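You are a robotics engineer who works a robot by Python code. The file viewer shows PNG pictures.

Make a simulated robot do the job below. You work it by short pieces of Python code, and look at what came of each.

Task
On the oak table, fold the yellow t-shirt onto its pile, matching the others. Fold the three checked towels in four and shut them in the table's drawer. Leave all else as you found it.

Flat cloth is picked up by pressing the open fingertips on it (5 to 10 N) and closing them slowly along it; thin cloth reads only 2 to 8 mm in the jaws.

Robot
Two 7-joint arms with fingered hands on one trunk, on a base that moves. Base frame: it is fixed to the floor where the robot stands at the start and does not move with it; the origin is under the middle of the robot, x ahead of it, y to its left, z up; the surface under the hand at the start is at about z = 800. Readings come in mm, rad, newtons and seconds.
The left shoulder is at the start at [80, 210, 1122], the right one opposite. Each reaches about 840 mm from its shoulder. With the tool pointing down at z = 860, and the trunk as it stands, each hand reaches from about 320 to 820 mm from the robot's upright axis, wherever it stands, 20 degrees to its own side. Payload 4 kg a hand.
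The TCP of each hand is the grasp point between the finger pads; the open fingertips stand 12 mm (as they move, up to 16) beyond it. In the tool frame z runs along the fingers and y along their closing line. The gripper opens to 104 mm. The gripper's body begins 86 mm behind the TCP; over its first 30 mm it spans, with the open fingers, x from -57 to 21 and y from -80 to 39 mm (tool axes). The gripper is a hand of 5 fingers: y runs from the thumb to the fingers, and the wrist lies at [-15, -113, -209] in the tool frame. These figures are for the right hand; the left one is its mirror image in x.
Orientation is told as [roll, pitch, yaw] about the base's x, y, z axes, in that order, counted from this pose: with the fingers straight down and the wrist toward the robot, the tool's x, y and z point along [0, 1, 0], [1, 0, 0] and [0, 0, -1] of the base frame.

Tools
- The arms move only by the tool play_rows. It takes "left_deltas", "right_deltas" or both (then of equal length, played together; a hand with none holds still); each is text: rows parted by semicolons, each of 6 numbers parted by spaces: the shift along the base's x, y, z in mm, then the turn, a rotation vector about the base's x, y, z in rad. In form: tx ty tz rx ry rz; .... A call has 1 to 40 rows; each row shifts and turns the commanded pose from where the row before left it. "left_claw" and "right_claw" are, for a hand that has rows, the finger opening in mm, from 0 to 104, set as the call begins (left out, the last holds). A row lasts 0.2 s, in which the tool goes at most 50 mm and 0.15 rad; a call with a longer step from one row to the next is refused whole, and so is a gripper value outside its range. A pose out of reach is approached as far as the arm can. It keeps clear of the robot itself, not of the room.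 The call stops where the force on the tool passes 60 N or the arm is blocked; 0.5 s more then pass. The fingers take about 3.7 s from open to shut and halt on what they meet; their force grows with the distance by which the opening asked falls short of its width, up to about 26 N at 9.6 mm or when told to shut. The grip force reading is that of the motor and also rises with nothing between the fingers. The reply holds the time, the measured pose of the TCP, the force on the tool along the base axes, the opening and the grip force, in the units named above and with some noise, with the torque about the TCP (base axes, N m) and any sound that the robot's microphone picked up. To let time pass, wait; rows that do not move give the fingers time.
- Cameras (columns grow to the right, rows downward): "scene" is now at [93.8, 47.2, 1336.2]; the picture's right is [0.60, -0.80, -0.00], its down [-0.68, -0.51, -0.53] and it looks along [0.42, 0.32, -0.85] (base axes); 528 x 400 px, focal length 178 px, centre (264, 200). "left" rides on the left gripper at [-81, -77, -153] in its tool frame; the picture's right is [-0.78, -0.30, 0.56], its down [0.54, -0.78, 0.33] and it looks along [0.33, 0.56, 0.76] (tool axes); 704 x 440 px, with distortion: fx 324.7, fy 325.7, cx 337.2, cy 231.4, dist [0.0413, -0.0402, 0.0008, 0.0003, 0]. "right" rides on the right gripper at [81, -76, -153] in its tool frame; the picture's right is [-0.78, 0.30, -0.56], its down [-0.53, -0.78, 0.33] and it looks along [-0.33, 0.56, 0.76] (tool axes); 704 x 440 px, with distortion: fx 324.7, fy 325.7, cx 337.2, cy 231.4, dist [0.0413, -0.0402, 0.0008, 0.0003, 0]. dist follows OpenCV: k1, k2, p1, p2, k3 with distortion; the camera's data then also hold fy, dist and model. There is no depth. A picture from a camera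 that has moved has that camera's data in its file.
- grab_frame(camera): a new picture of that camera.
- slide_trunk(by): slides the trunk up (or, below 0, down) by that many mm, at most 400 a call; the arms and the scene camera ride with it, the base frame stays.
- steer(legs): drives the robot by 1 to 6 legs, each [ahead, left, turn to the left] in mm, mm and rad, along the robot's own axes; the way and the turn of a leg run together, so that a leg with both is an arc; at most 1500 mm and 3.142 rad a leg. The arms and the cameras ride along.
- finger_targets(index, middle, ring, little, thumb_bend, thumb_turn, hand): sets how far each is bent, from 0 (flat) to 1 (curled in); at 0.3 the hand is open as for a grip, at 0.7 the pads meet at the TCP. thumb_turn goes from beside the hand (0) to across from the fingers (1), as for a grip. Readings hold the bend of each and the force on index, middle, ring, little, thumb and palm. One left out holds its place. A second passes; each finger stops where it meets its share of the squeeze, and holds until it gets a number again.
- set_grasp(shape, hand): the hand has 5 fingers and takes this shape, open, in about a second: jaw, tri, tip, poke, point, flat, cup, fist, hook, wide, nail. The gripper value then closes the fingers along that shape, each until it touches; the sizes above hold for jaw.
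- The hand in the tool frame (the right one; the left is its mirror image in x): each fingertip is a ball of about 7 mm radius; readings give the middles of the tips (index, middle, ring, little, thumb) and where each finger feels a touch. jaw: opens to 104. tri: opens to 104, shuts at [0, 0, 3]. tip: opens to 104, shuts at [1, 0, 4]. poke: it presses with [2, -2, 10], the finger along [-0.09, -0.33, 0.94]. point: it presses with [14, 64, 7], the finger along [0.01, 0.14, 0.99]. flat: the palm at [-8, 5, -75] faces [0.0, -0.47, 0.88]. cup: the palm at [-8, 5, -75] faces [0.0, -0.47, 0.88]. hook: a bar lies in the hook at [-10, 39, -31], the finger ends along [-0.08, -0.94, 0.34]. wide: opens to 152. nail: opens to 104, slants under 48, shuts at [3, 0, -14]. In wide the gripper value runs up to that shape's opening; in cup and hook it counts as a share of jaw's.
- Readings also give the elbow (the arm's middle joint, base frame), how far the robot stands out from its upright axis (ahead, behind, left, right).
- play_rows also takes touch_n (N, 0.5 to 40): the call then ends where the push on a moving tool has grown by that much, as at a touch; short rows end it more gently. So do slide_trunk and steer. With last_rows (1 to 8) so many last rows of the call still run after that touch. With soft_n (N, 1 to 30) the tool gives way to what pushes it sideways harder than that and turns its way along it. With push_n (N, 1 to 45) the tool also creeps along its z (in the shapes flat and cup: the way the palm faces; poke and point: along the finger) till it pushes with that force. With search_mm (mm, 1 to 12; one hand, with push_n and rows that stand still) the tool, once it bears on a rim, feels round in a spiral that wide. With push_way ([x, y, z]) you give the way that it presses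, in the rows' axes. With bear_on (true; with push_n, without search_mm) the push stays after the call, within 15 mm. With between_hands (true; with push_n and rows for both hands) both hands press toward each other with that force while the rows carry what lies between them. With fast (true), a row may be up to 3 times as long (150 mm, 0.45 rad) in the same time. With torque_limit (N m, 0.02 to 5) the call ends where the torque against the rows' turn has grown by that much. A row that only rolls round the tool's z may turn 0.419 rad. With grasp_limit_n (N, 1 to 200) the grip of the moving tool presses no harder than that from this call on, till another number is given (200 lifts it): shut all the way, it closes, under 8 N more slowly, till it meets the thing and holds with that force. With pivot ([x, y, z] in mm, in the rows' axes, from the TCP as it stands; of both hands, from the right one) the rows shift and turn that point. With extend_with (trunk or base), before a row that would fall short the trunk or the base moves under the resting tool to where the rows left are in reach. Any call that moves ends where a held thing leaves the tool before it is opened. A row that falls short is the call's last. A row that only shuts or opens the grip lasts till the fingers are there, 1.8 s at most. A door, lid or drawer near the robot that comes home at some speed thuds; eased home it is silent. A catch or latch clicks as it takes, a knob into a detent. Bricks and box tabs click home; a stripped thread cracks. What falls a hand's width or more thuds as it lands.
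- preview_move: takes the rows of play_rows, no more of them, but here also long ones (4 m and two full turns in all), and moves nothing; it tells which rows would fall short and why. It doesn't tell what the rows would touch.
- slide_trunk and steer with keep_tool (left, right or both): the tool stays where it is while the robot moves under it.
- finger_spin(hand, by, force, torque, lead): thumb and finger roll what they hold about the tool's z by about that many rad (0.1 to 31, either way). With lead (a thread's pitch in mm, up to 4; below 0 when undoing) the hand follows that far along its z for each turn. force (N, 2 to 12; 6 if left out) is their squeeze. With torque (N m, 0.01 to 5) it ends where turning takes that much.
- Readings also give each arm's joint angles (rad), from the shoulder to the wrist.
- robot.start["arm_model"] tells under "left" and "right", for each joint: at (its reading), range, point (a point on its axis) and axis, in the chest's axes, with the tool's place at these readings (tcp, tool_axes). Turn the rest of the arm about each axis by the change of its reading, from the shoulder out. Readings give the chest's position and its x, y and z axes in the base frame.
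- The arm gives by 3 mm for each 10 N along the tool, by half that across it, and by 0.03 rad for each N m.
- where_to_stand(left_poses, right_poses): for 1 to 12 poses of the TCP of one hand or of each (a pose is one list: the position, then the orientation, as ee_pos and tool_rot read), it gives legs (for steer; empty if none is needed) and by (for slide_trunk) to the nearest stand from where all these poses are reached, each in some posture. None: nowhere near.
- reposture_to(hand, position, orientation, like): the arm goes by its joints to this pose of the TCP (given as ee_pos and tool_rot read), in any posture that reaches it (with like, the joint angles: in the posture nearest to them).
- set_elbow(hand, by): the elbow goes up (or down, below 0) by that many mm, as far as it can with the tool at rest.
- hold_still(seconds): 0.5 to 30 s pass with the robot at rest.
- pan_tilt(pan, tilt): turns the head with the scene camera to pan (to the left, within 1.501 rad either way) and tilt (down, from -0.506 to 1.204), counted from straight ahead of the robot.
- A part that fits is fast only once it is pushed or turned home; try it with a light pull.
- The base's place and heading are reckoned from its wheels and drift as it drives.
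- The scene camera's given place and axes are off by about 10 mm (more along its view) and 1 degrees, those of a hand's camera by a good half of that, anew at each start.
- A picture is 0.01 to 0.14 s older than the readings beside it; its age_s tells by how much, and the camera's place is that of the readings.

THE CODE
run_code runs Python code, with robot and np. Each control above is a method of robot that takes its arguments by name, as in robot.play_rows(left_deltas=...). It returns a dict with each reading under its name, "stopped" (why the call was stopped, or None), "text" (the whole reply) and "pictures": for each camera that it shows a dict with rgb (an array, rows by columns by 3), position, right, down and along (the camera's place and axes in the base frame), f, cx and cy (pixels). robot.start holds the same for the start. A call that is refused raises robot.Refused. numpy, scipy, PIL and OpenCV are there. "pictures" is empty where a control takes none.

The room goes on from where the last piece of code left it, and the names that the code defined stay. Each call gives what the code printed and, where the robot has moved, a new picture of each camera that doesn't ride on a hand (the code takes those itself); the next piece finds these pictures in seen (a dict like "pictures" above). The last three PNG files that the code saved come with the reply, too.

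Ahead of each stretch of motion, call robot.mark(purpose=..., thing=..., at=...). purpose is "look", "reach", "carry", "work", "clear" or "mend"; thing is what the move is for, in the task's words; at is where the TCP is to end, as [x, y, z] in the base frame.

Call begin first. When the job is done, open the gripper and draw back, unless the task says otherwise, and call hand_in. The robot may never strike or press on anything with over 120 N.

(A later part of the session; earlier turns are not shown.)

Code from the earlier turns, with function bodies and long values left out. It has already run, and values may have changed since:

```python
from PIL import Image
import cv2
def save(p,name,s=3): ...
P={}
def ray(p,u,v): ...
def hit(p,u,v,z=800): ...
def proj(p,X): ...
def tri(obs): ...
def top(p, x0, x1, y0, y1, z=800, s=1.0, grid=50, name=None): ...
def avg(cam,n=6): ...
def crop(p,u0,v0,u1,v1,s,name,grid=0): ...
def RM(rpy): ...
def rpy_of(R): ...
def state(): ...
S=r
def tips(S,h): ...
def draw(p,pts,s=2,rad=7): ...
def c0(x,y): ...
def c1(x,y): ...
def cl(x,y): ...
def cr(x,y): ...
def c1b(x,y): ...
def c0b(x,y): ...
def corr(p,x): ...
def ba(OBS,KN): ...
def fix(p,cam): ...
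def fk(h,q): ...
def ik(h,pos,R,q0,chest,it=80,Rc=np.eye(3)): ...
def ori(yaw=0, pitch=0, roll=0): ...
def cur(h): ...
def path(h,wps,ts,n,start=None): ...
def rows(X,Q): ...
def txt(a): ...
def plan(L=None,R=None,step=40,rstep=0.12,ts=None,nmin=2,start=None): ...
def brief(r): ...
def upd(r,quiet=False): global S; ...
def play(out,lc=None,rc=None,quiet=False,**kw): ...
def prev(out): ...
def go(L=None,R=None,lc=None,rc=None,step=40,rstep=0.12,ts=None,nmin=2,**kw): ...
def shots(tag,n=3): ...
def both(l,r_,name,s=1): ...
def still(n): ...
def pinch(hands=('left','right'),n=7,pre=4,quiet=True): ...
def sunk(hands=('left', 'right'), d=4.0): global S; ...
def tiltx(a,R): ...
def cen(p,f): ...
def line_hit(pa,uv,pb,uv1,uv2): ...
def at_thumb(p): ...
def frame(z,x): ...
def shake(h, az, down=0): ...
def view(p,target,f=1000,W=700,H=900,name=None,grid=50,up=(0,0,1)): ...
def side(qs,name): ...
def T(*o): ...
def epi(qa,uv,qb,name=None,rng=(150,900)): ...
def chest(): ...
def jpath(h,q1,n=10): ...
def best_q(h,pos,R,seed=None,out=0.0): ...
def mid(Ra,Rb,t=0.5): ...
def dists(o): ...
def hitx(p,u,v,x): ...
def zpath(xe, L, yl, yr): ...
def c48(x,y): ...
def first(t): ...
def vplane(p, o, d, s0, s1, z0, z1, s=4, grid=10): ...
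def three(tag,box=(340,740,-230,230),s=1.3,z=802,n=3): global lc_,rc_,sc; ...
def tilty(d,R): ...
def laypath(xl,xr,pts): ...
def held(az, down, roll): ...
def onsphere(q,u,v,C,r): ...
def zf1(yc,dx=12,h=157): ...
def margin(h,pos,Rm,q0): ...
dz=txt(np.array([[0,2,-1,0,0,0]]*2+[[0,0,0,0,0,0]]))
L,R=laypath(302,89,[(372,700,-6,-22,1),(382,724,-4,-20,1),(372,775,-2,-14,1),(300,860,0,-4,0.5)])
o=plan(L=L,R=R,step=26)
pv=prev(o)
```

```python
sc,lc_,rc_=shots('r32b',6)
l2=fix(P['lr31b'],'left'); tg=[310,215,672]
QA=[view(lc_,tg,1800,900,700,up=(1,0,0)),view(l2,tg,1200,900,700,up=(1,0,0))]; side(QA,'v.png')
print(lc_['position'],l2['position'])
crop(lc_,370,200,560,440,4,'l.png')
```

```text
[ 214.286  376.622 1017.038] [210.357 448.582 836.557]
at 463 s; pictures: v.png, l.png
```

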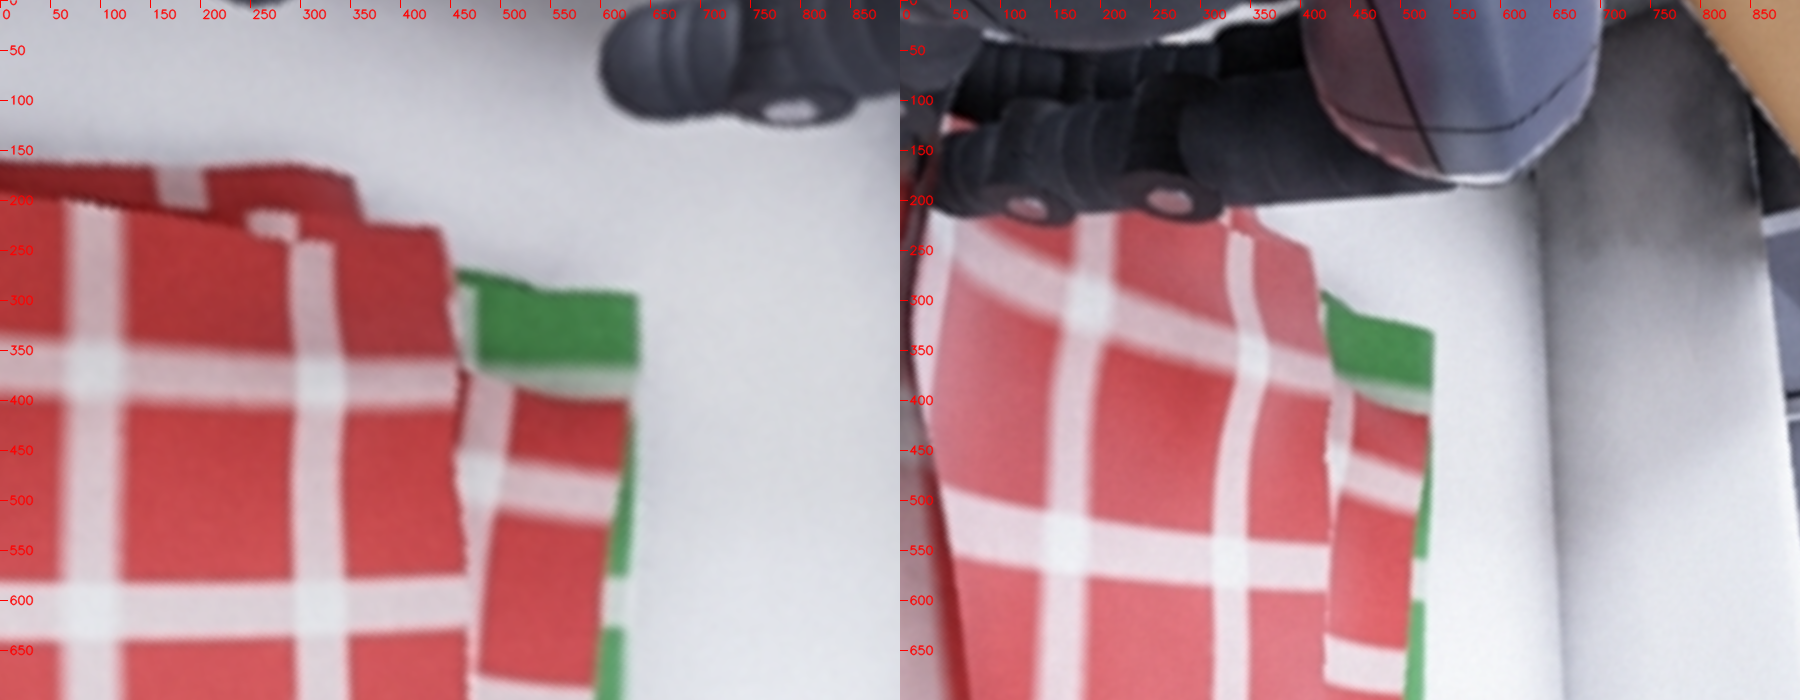

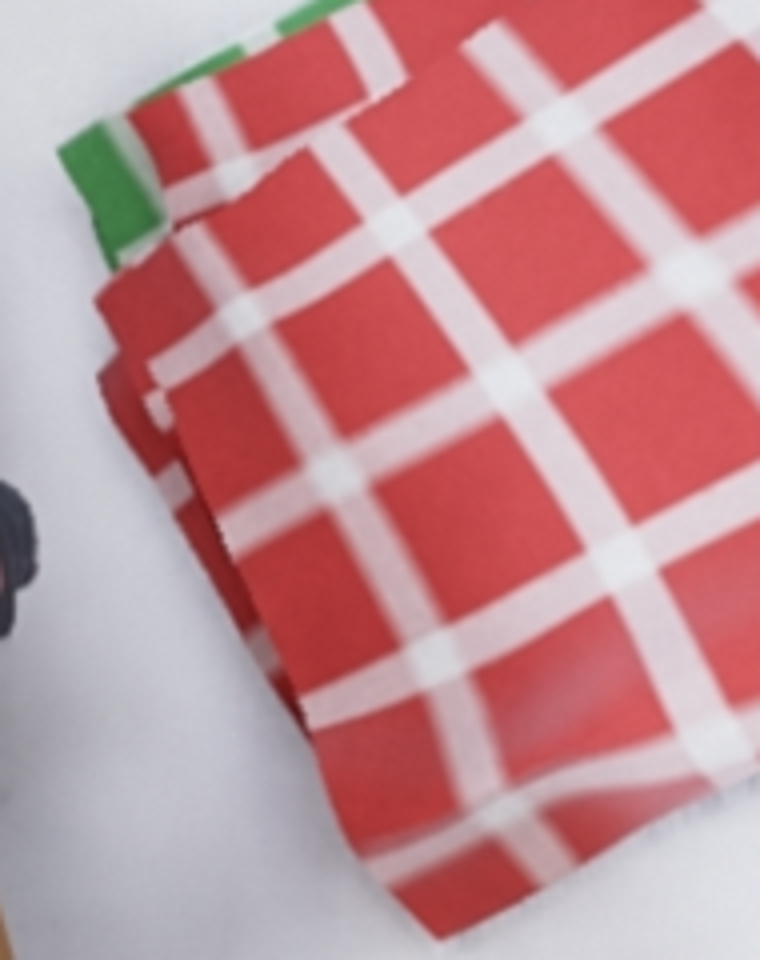

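```python
for n_,pa,pb in (('2nd corner',(630,398),(528,415)),('2nd stripe end',(615,497),(522,495)),('2nd cross',(482,478),(438,462)),('green corner',(638,295),(534,332)),('top corner',(440,228),(408,246)),('top cross',(318,385),(352,360)),('top cross2',(320,608),(330,565)),('top cross3',(95,372),(192,303))):
    print(n_,end=' '); T((QA[0],*pa),(QA[1],*pb))
r2=fix(P['rr31b'],'right')
# floor: inner corner of the drawer, from two left pictures and the right one
print(hit(lc_,549,42,652).round(),hit(rc_,981-704,196,652).round())
T((lc_,549,42),(fix(P['lr30b'],'left'),590,-2)) if False else None
T((rc_,981-704,196),(r2,1064-704,132))
```

```text
2nd corner [305.8 165.1 664.2] [0.2, 0.2]
2nd stripe end [281.8 169.9 664.6] [0.0, 0.0]
2nd cross [285.5 200.6 658.1] [0.5, 0.5]
green corner [330.9 163.4 665.9] [0.6, 0.6]
top corner [344.6 209.4 654.1] [0.7, 0.7]
top cross [301.5 242.1 662.7] [0.1, 0.1]
top cross2 [254.7 237.3 653.8] [0.0, 0.0]
top cross3 [300.7 290.1 659.8] [0.6, 0.6]
[ 49.  59. 652.] [ 59. 459. 652.]
[ 54.9 437.3 695.2] [4.1, 4.1]
at 463 s; pictures: none, as the robot has not moved
```

```python
robot.mark(purpose='mend',thing='red checked towel',at=[280,186,672])
Rp_=tilty(-18,ori(-90,0))
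def tcp_for(tip,Rm,off=(-2,-2,3)): return np.array(tip,float)-Rm@np.array(off,float)   # tip: middle of the fingertip ball
r=upd(robot.set_grasp(shape='poke',hand='left'),True); print(S['left_fingertips'])
Lp=[([296,270,850],tilty(-4,ori(-90,0))),([288,205,770],tilty(-14,ori(-90,0))),(tcp_for([278,186,684],Rp_),Rp_)]
Rp=[([100,170,890],ori(78,6)),([130,20,935],ori(58,14)),([160,-70,960],ori(45,20))]
o=plan(L=Lp,R=Rp,step=36); pv=prev(o); print(dists(o).round())
if 'every row is in reach' in pv['text']:
    play(o)
    sc,lc_,rc_=shots('r33b',3); print(tips(S,'left').round())
    im=top(lc_,220,380,130,290,661,4.5,20)
    for t in tips(S,'left')[:1]: cv2.circle(im,(int((290-t[1])*4.5),int((380-t[0])*4.5)),31,(0,0,255),1)
    Image.fromarray(im).save('top.png'); save(lc_,'l.png',1)
```

```text
[[-2.0, 5.3, 5.6], [8.6, -3.1, -41.4], [25.0, -6.6, -50.4], [38.3, -9.6, -55.9], [-11.9, 0.3, -39.4]]
preview 12 rows: every row is in reach
left fingertips at the last pose, as now bent (base frame): [[279.0, 178.0, 682.0], [275.0, 187.0, 730.0], [288.0, 191.0, 744.0], [298.0, 193.0, 752.0], [256.0, 183.0, 721.0]]
right fingertips at the last pose, as now bent (base frame): [[173.0, -49.0, 965.0], [185.0, -61.0, 965.0], [196.0, -74.0, 968.0], [204.0, -85.0, 981.0], [144.0, -86.0, 949.0]]
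[212. 212. 215. 221. 230. 242. 259. 282. 312. 348. 377. 391.]
t=468.5 stopped=None
 l: p=[279.8, 183.6, 688.1] rot=[0.316, 0.003, -1.567] F=[-0.7, 0.4, 0.9] w=0.0 g=0.0 ff=[0.1, 0.1, 0.1, 0.1, 0.0, 0.1] elb=[-50.0, 413.0, 891.0]
 r: p=[159.7, -69.1, 959.7] rot=[0.002, -0.356, 0.787] F=[-1.5, 0.4, 0.0] w=33.9 g=0.1 ff=[0.1, 0.1, 0.0, 0.1, 0.0, 0.1] elb=[-109.0, -201.0, 857.0]
 base=[-278.7, 92.0, 0.0] chest=[-275.1, 96.4, 1130.0]
[[277. 184. 683.]
 [273. 188. 736.]
 [286. 190. 748.]
 [297. 193. 759.]
 [262. 187. 725.]]
at 468 s; pictures: scene, top.png, l.png
```

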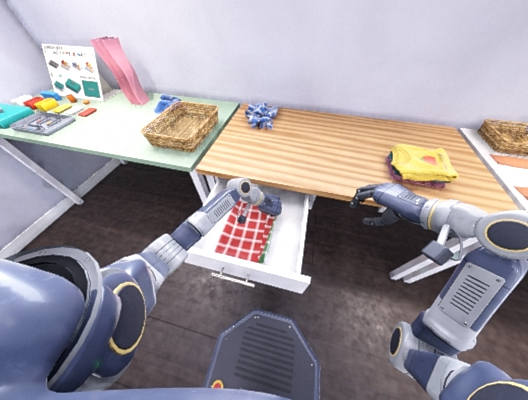

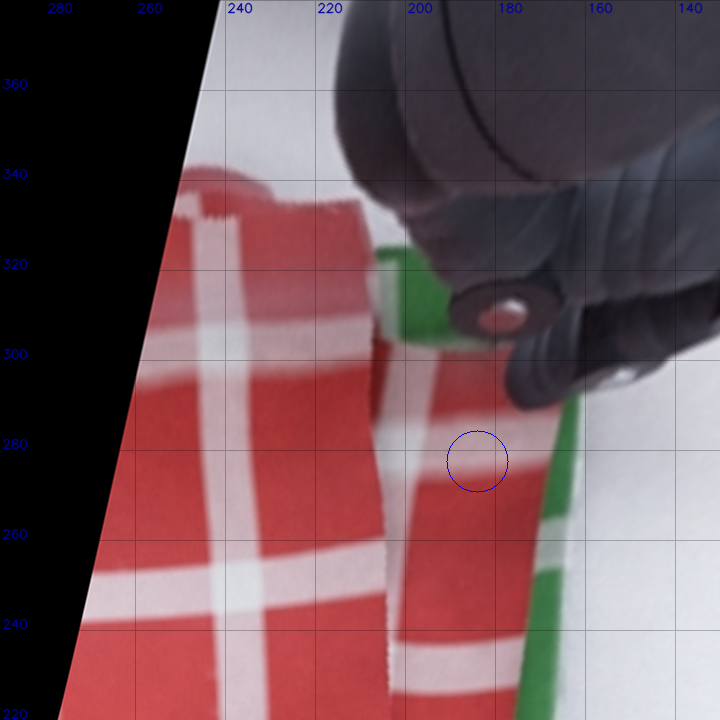

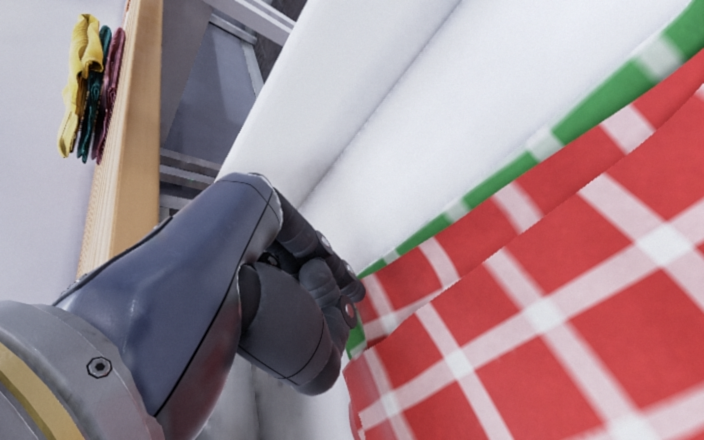

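```python
sc,lc_,rc_=shots('nz0',3)
print(S.keys())
print(cur('left'))
```

```text
dict_keys(['stopped', 'text', 'clock', 'left_ee_pos', 'left_tool_rot', 'left_ft_force', 'left_torque', 'left_grip_width', 'left_grasp_force', 'left_shape', 'left_bend', 'left_finger forces', 'left_fingertips', 'left_joint angles', 'left_elbow', 'right_ee_pos', 'right_tool_rot', 'right_ft_force', 'right_torque', 'right_grip_width', 'right_grasp_force', 'right_shape', 'right_bend', 'right_finger forces', 'right_fingertips', 'right_joint angles', 'right_elbow', "left joints allow a turn about the tool's z of", "right joints allow a turn about the tool's z of", 'trunk travel left (down, up)', 'robot x, y, heading', 'stands out', 'chest position', 'chest axes', 'head pan, tilt', 'pictures'])
(array([279.8, 183.6, 688.1]), array([[ 0.95 ,  0.004,  0.311],
       [ 0.003, -1.   ,  0.004],
       [ 0.311, -0.003, -0.95 ]]))
at 468 s; pictures: none, as the robot has not moved
```

```python
save(sc,'sc.png',2)
both(lc_,rc_,'both.png',1)
a=top(lc_,200,400,100,300,z=662,s=4,grid=20,name='topl.png')
print(S['text'])
```

```text
clock: 468.5
left_ee_pos: [279.8, 183.6, 688.1]
left_tool_rot: [0.316, 0.003, -1.567]
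left_ft_force: [-0.7, 0.4, 0.9]
left_torque: [0.07, -0.31, 0.05]
left_grip_width: 0.0
left_grasp_force: 0.0
left_shape: poke
left_bend: [0.71, 0.93, 0.95, 0.96, 1.0, 1.0]
left_finger forces: [0.1, 0.1, 0.1, 0.1, 0.0, 0.1]
left_fingertips: [[-3.7, -0.3, 3.9], [8.7, -4.1, -47.2], [24.8, -6.7, -55.2], [38.5, -9.3, -62.0], [-6.0, -3.1, -40.4]]
left_joint angles: [0.534, 0.681, -1.044, 1.127, 1.141, -1.066, -1.473]
left_elbow: [-50.0, 413.0, 891.0]
right_ee_pos: [159.7, -69.1, 959.7]
right_tool_rot: [0.002, -0.356, 0.787]
right_ft_force: [-1.5, 0.4, 0.0]
right_torque: [-0.03, 0.06, -0.26]
right_grip_width: 33.9
right_grasp_force: 0.1
right_shape: jaw
right_bend: [0.57, 0.57, 0.57, 0.58, 0.58, 1.0]
right_finger forces: [0.1, 0.1, 0.0, 0.1, 0.0, 0.1]
right_fingertips: [[5.5, 23.5, 3.8], [-10.9, 23.0, 4.1], [-27.3, 24.0, 0.2], [-42.0, 26.2, -13.1], [-0.5, -24.4, 3.4]]
right_joint angles: [0.712, 0.49, -0.394, 2.124, 1.044, -1.719, -0.442]
right_elbow: [-109.0, -201.0, 857.0]
left joints allow a turn about the tool's z of: [2.094, -4.189]
right joints allow a turn about the tool's z of: [1.222, -3.316]
trunk travel left (down, up): [-505.0, 335.0]
robot x, y, heading: [-278.7, 92.0, 0.0]
stands out: [600.0, 270.0, 390.0, 360.0]
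chest position: [-275.1, 96.4, 1130.0]
chest axes: [[1.0, -0.0015, -0.0024], [0.0015, 1.0, 0.0001], [0.0024, -0.0001, 1.0]]
head pan, tilt: [0.251, 0.901]
at 468 s; pictures: sc.png, both.png, topl.png
```

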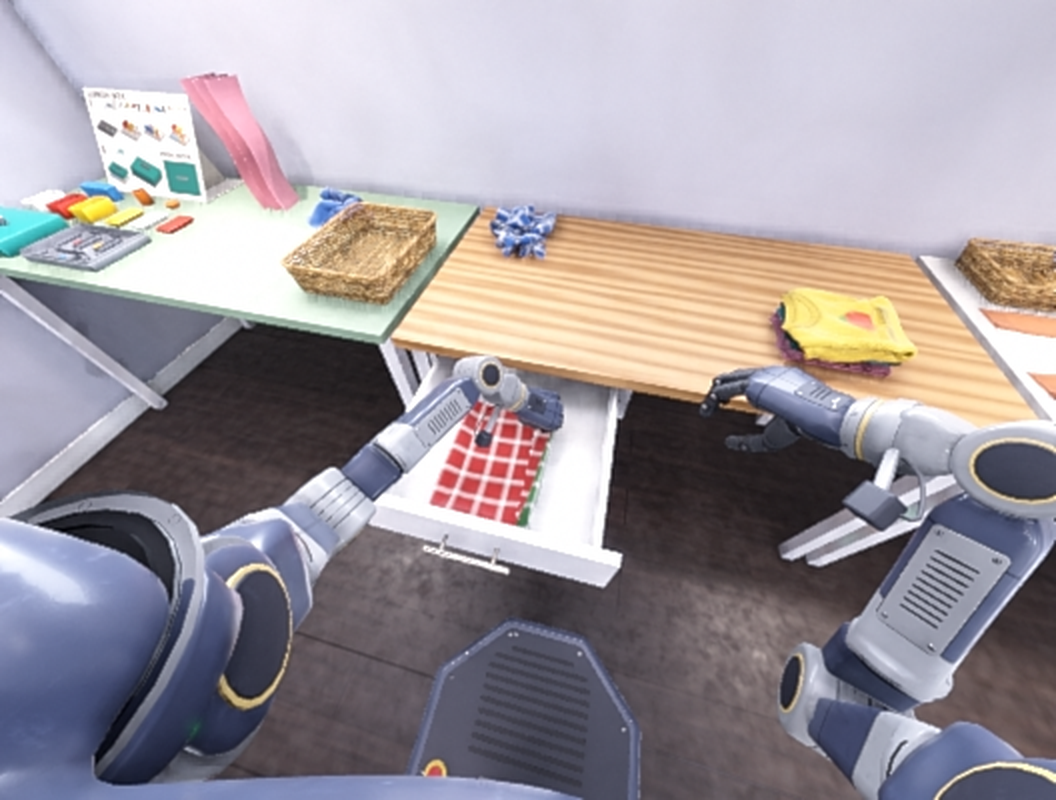

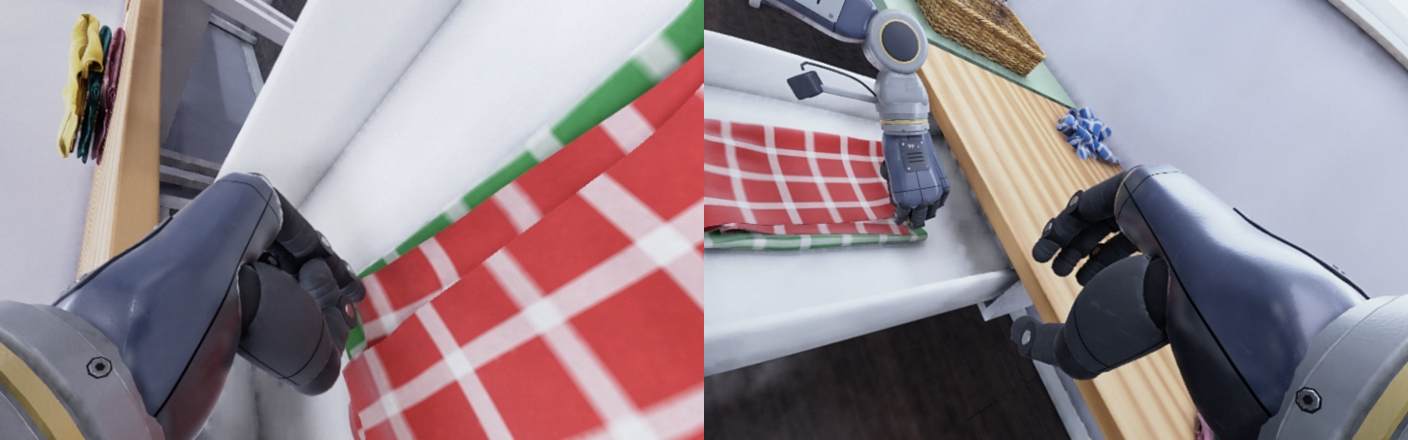

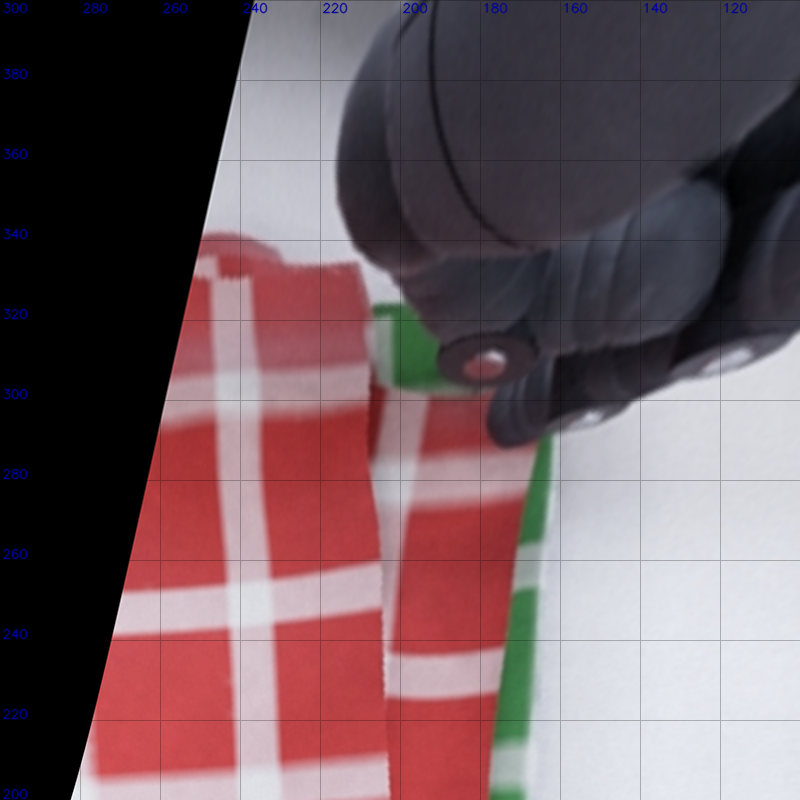

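```python
a=top(rc_,40,380,130,420,z=660,s=2.6,grid=20,name='topr.png')
a=top(sc,40,380,130,420,z=660,s=2.6,grid=20,name='tops.png')
crop(rc_,0,100,260,280,4,'cr.png')
```

```text
at 468 s; pictures: topr.png, tops.png, cr.png
```

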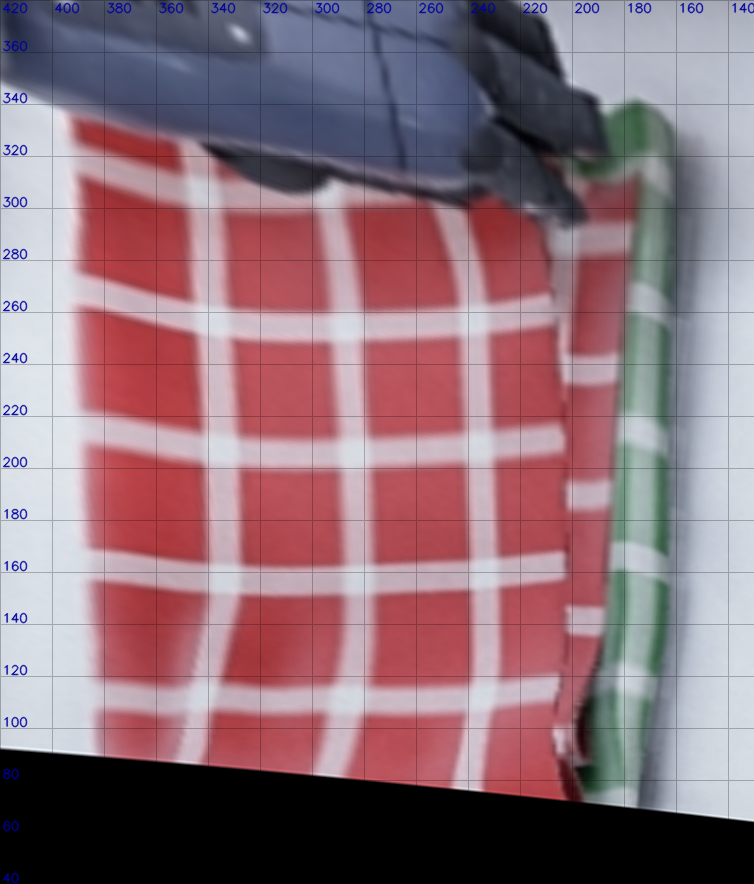

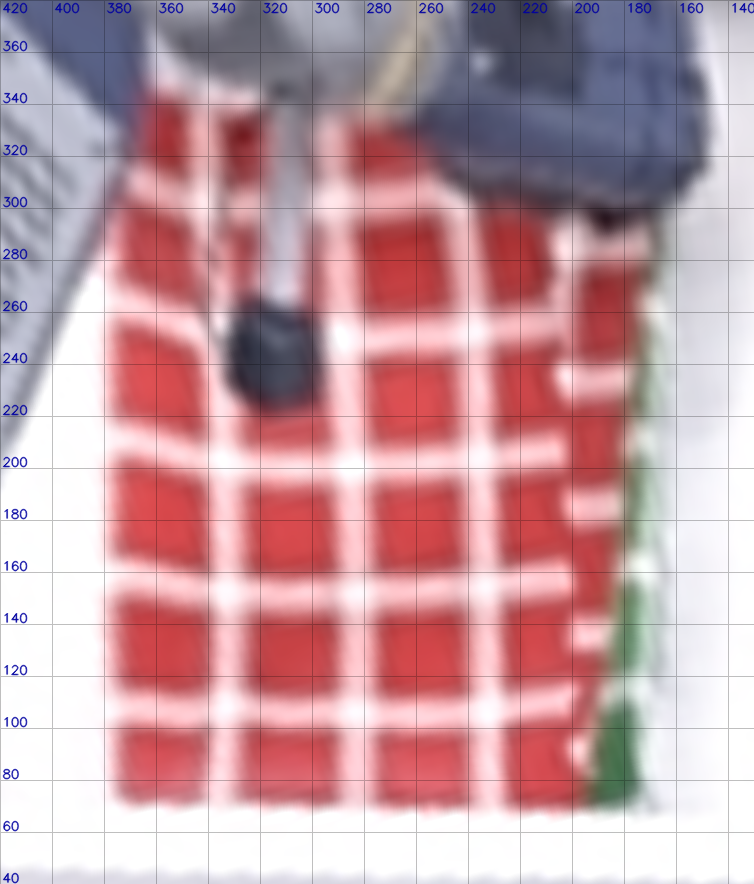

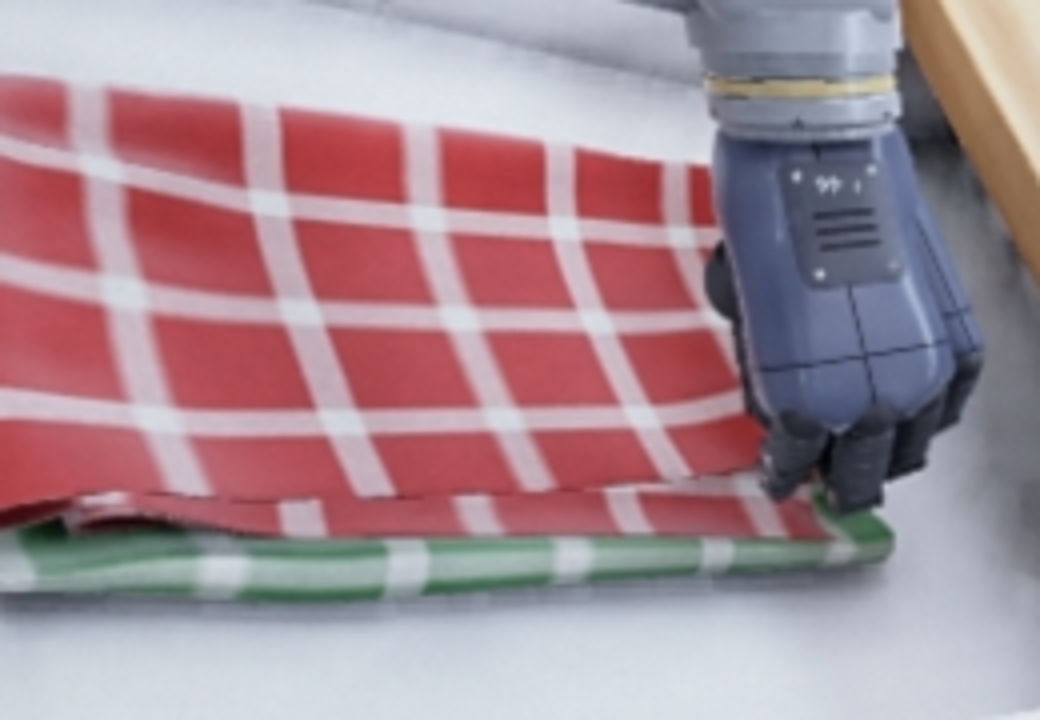

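```python
p,Rm=cur('left'); ball=p+Rm@np.array(S['left_fingertips'][0]); print(ball)
robot.mark(purpose='mend',thing='red checked towel: inner corner that sticks out',at=[292,193,670])
r=robot.play_rows(left_deltas='1 0 -9 0 0 0; 1 0 -6 0 0 0; 0 0 -3 0 0 0; 4 3 0 0 0 0; 4 3 0 0 0 0; 4 3 0 0 0 0',touch_n=6)
upd(r)
p,Rm=cur('left'); ball=p+Rm@np.array(S['left_fingertips'][0]); print(ball, S['left_finger forces'])
sc,lc_,rc_=shots('nz1',3)
a=top(lc_,200,400,100,300,z=662,s=4,grid=20,name='topl.png')
crop(rc_,0,100,260,280,4,'cr.png')
```

```text
[277.494 183.906 683.244]
t=470.2 stopped=None
 l: p=[293.8, 192.6, 670.3] rot=[0.314, 0.004, -1.567] F=[-2.3, -0.5, -0.9] w=0.0 g=0.1 ff=[0.0, 0.0, 0.0, 0.0, 0.0, 0.1] elb=[-41.0, 409.0, 894.0]
 r: p=[159.7, -69.2, 959.7] rot=[0.002, -0.356, 0.787] F=[-1.5, 0.4, -0.3] w=33.9 g=0.1 ff=[0.1, 0.1, 0.1, 0.0, 0.0, 0.0] elb=[-109.0, -201.0, 857.0]
 base=[-278.7, 92.0, 0.0] chest=[-274.9, 96.4, 1130.0]
[291.484 192.911 665.449] [0.0, 0.0, 0.0, 0.0, 0.0, 0.1]
at 470 s; pictures: scene, topl.png, cr.png
```

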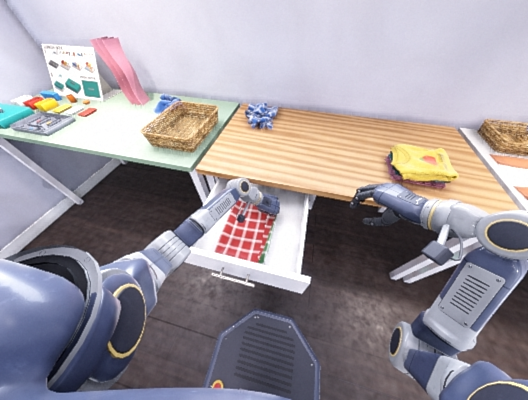

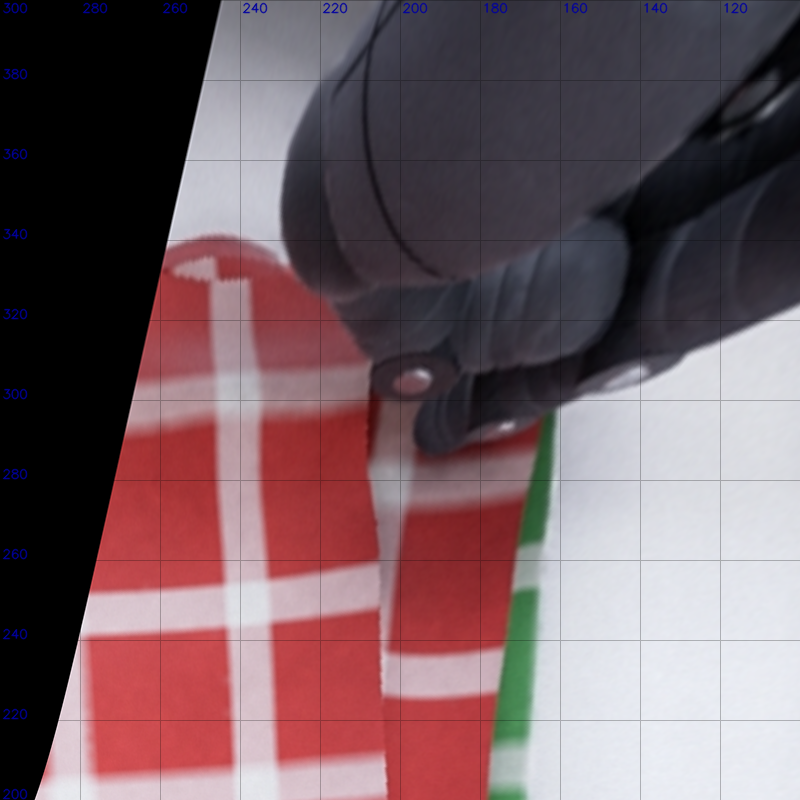

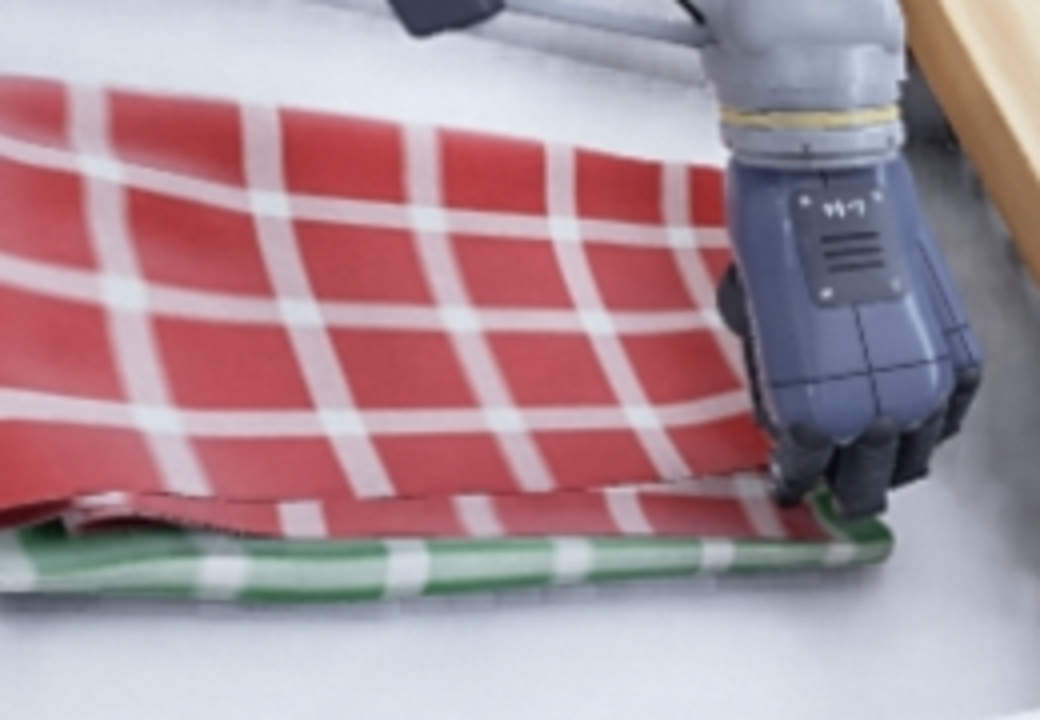

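```python
robot.mark(purpose='mend',thing='red checked towel: inner corner that sticks out',at=[285,186,667])
r=robot.play_rows(left_deltas='-8 -5 2 0 0 0; -9 -6 0 0 0 0; -1 -1 -2 0 0 0; 2 1.5 -1.5 0 0 0; 2 1.5 -1 0 0 0; 2 1.5 0 0 0 0; 2 1.5 0 0 0 0')
upd(r)
def ballp():
    p,Rm=cur('left'); return p+Rm@np.array(S['left_fingertips'][0])
print(ballp(), S['left_finger forces'])
sc,lc_,rc_=shots('nz2',3)
a=top(lc_,200,400,100,300,z=662,s=4,grid=20,name='topl.png')
crop(rc_,0,100,260,280,4,'cr.png')
```

```text
t=472.1 stopped=None
 l: p=[284.3, 186.8, 666.9] rot=[0.314, 0.004, -1.567] F=[-2.3, -0.6, 0.7] w=0.0 g=0.1 ff=[0.0, 0.0, 0.0, 0.0, 0.0, 0.0] elb=[-47.0, 411.0, 891.0]
 r: p=[159.7, -69.2, 959.7] rot=[0.002, -0.356, 0.787] F=[-1.5, 0.4, -0.4] w=33.9 g=0.1 ff=[0.0, 0.0, 0.0, 0.0, 0.0, 0.0] elb=[-109.0, -201.0, 857.0]
 base=[-278.7, 92.0, 0.0] chest=[-274.9, 96.4, 1129.9]
[281.984 187.111 662.049] [0.0, 0.0, 0.0, 0.0, 0.0, 0.0]
at 472 s; pictures: scene, topl.png, cr.png
```

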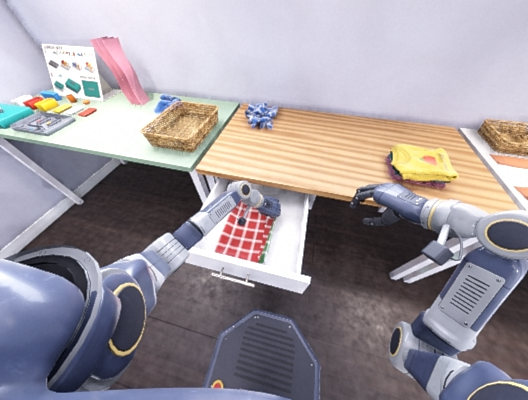

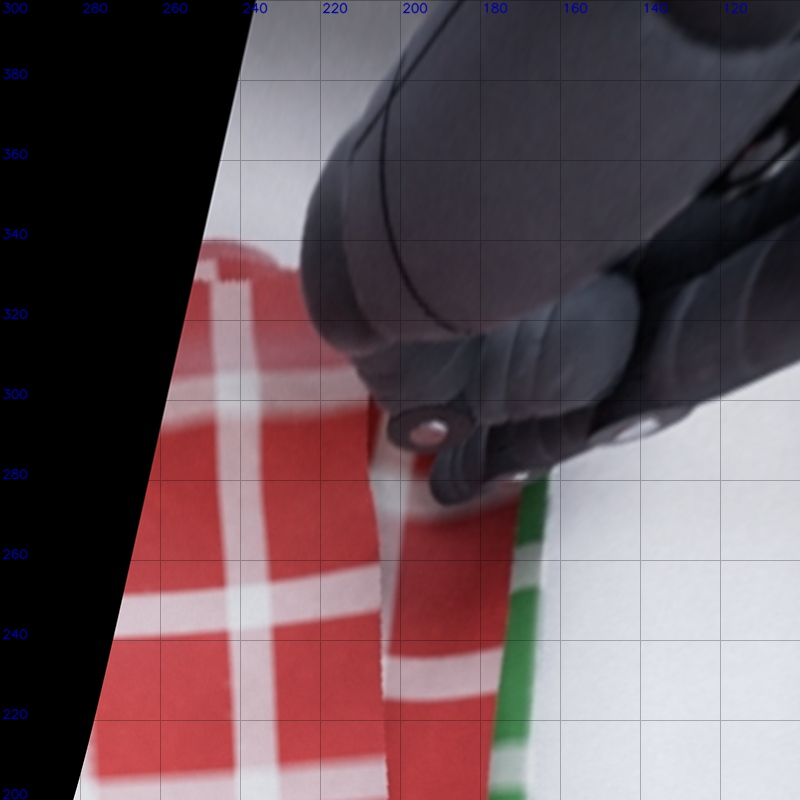

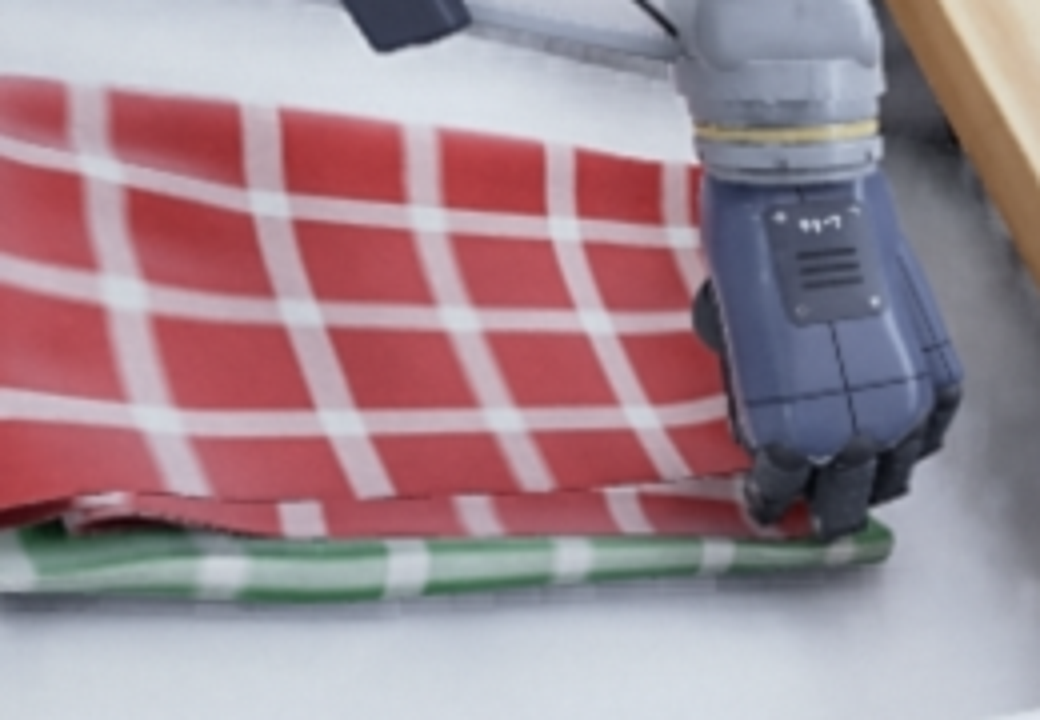

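```python
r=robot.play_rows(left_deltas='1 0.5 -1.5 0 0 0; 1 0.5 -1 0 0 0; 2.5 1.5 0 0 0 0; 2.5 1.5 0 0 0 0')
upd(r)
print(ballp(), S['left_finger forces'])
sc,lc_,rc_=shots('nz3',3)
a=top(lc_,200,400,100,300,z=662,s=4,grid=20,name='topl.png')
crop(rc_,0,100,260,280,4,'cr.png')
```

```text
t=473.1 stopped=None
 l: p=[290.5, 190.7, 664.8] rot=[0.314, 0.004, -1.567] F=[-2.6, -0.4, 1.0] w=0.0 g=0.0 ff=[0.1, 0.1, 0.0, 0.0, 0.0, 0.0] elb=[-43.0, 410.0, 894.0]
 r: p=[159.8, -69.2, 959.7] rot=[0.002, -0.356, 0.787] F=[-1.7, 0.4, -0.1] w=33.9 g=0.0 ff=[0.1, 0.0, 0.1, 0.0, 0.1, 0.0] elb=[-108.0, -201.0, 857.0]
 base=[-278.7, 92.0, 0.0] chest=[-274.9, 96.3, 1129.9]
[288.184 191.011 659.949] [0.1, 0.1, 0.0, 0.0, 0.0, 0.0]
at 473 s; pictures: scene, topl.png, cr.png
```

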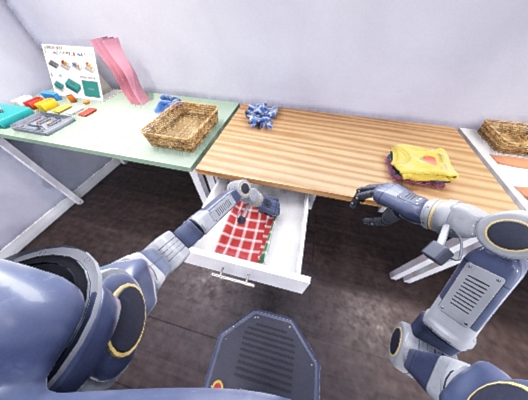

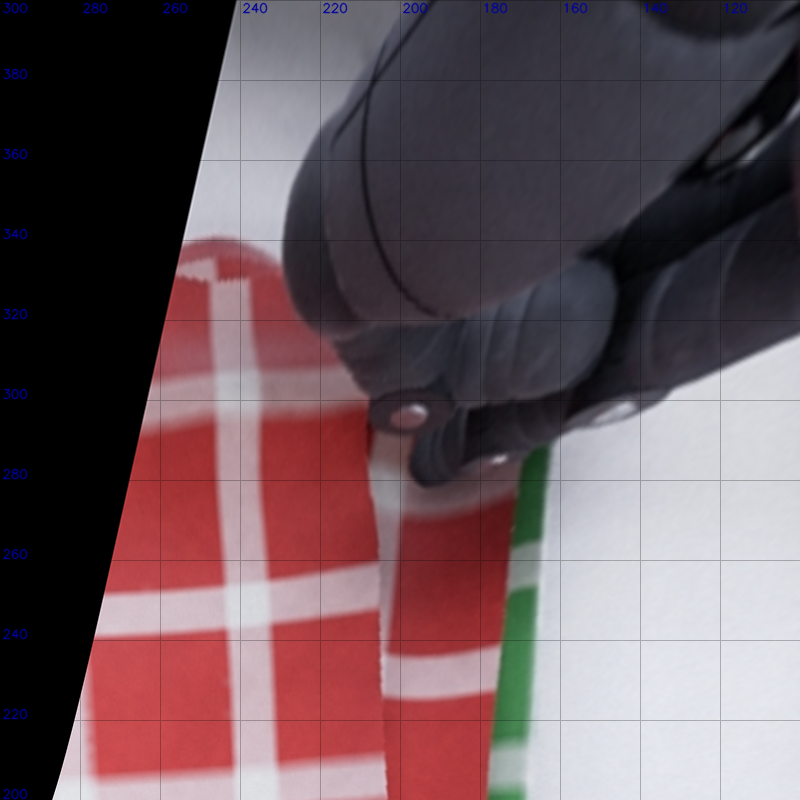

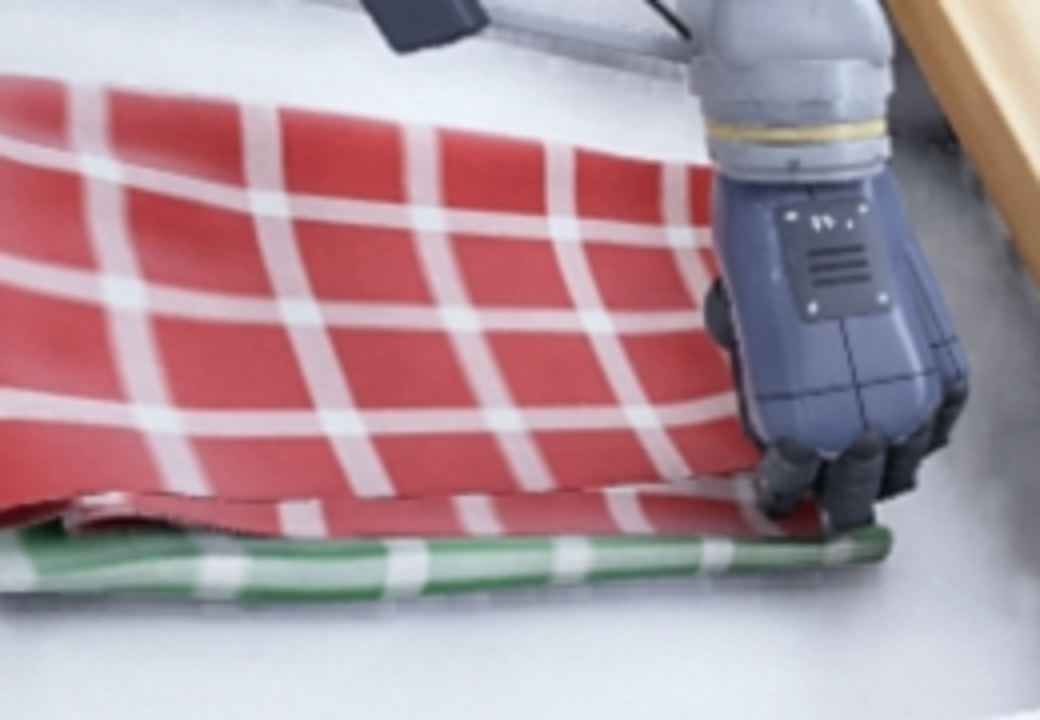

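```python
for k in range(6):
    r=robot.play_rows(left_deltas='0 0 -1.5 0 0 0')
    upd(r,quiet=True)
    print(ballp().round(1), S['left_finger forces'], S['left_ft_force'])
    if S['left_finger forces'][0]>0.25 or max(S['left_finger forces'])>0.3: break
sc,lc_,rc_=shots('nz4',3)
a=top(lc_,200,400,100,300,z=655,s=4,grid=20,name='topl.png')
crop(rc_,0,100,260,280,4,'cr.png')
```

```text
[288.9 191.4 658.7] [0.0, 0.1, 0.0, 0.0, 0.0, 0.0] [-1.4, -0.2, 1.2]
[289.3 190.8 658.1] [0.0, 0.0, 0.1, 0.0, 0.1, 0.1] [-1.2, 0.3, 1.6]
[289.7 190.9 656.3] [0.0, 0.0, 0.1, 0.0, 0.1, 0.0] [-0.6, -0.4, 3.2]
[289.8 189.8 658. ] [0.1, 0.1, 0.0, 0.1, 0.1, 0.1] [-1.2, 0.7, 5.4]
[289.7 191.1 657.3] [0.0, 0.0, 0.0, 0.0, 0.0, 0.0] [-1.8, 0.6, 8.1]
[289.9 190.7 656.8] [0.0, 0.0, 0.0, 0.0, 0.0, 0.1] [-2.4, 0.4, 10.0]
at 477 s; pictures: scene, topl.png, cr.png
```

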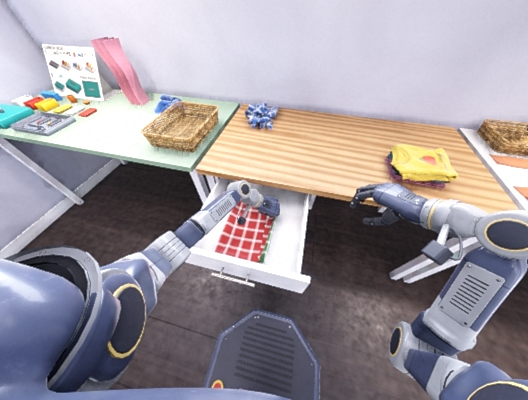

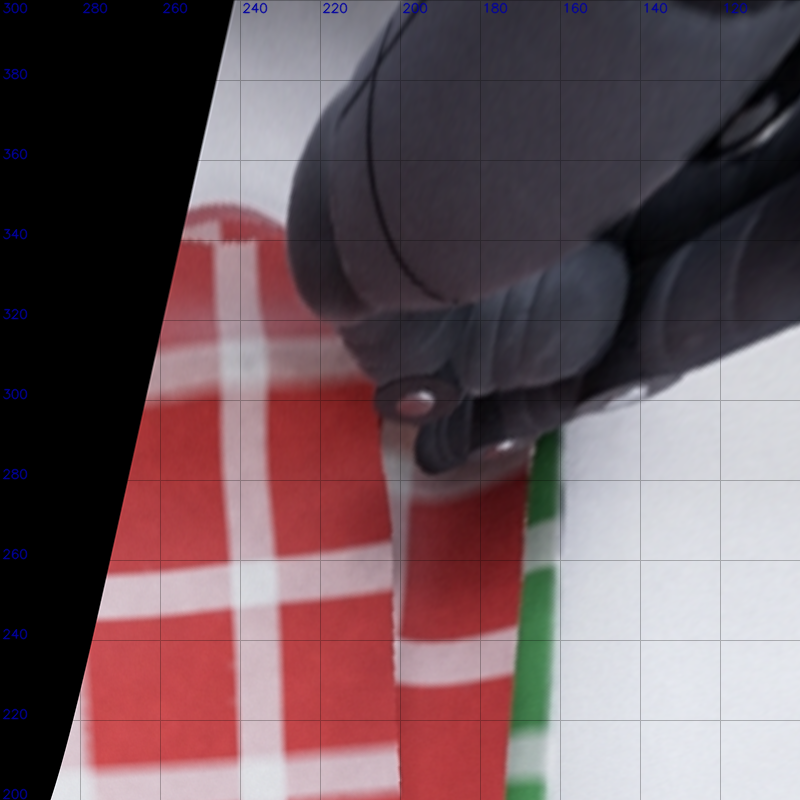

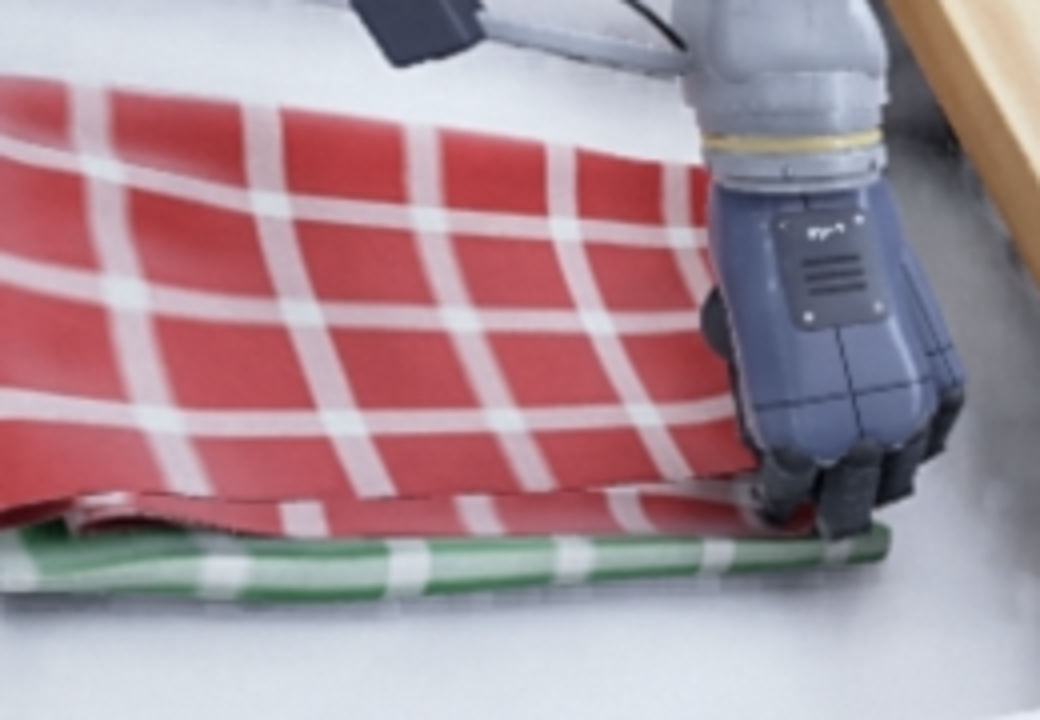

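```python
r=robot.play_rows(left_deltas='0 0 4 0 0 0; 0 0 0 0 0 0; 3 2 0 0 0 0; 3 2 0 0 0 0; 3 2 0 0 0 0')
upd(r)
print(ballp(), S['left_finger forces'])
sc,lc_,rc_=shots('nz5',3)
a=top(lc_,200,400,100,300,z=655,s=4,grid=20,name='topl.png')
crop(rc_,0,100,260,280,4,'cr.png')
```

```text
t=478.3 stopped=None
 l: p=[300.0, 196.4, 661.7] rot=[0.316, 0.002, -1.567] F=[-3.1, 0.6, 4.8] w=0.0 g=0.0 ff=[0.1, 0.1, 0.0, 0.1, 0.1, 0.0] elb=[-35.0, 408.0, 898.0]
 r: p=[159.5, -69.4, 959.8] rot=[0.002, -0.356, 0.787] F=[0.0, 0.0, 0.0] w=33.9 g=0.1 ff=[0.0, 0.0, 0.1, 0.0, 0.1, 0.0] elb=[-108.0, -201.0, 857.0]
 base=[-278.7, 92.0, 0.0] chest=[-275.6, 96.1, 1129.9]
[299.231 192.905 657.65 ] [0.1, 0.1, 0.0, 0.1, 0.1, 0.0]
at 478 s; pictures: scene, topl.png, cr.png
```

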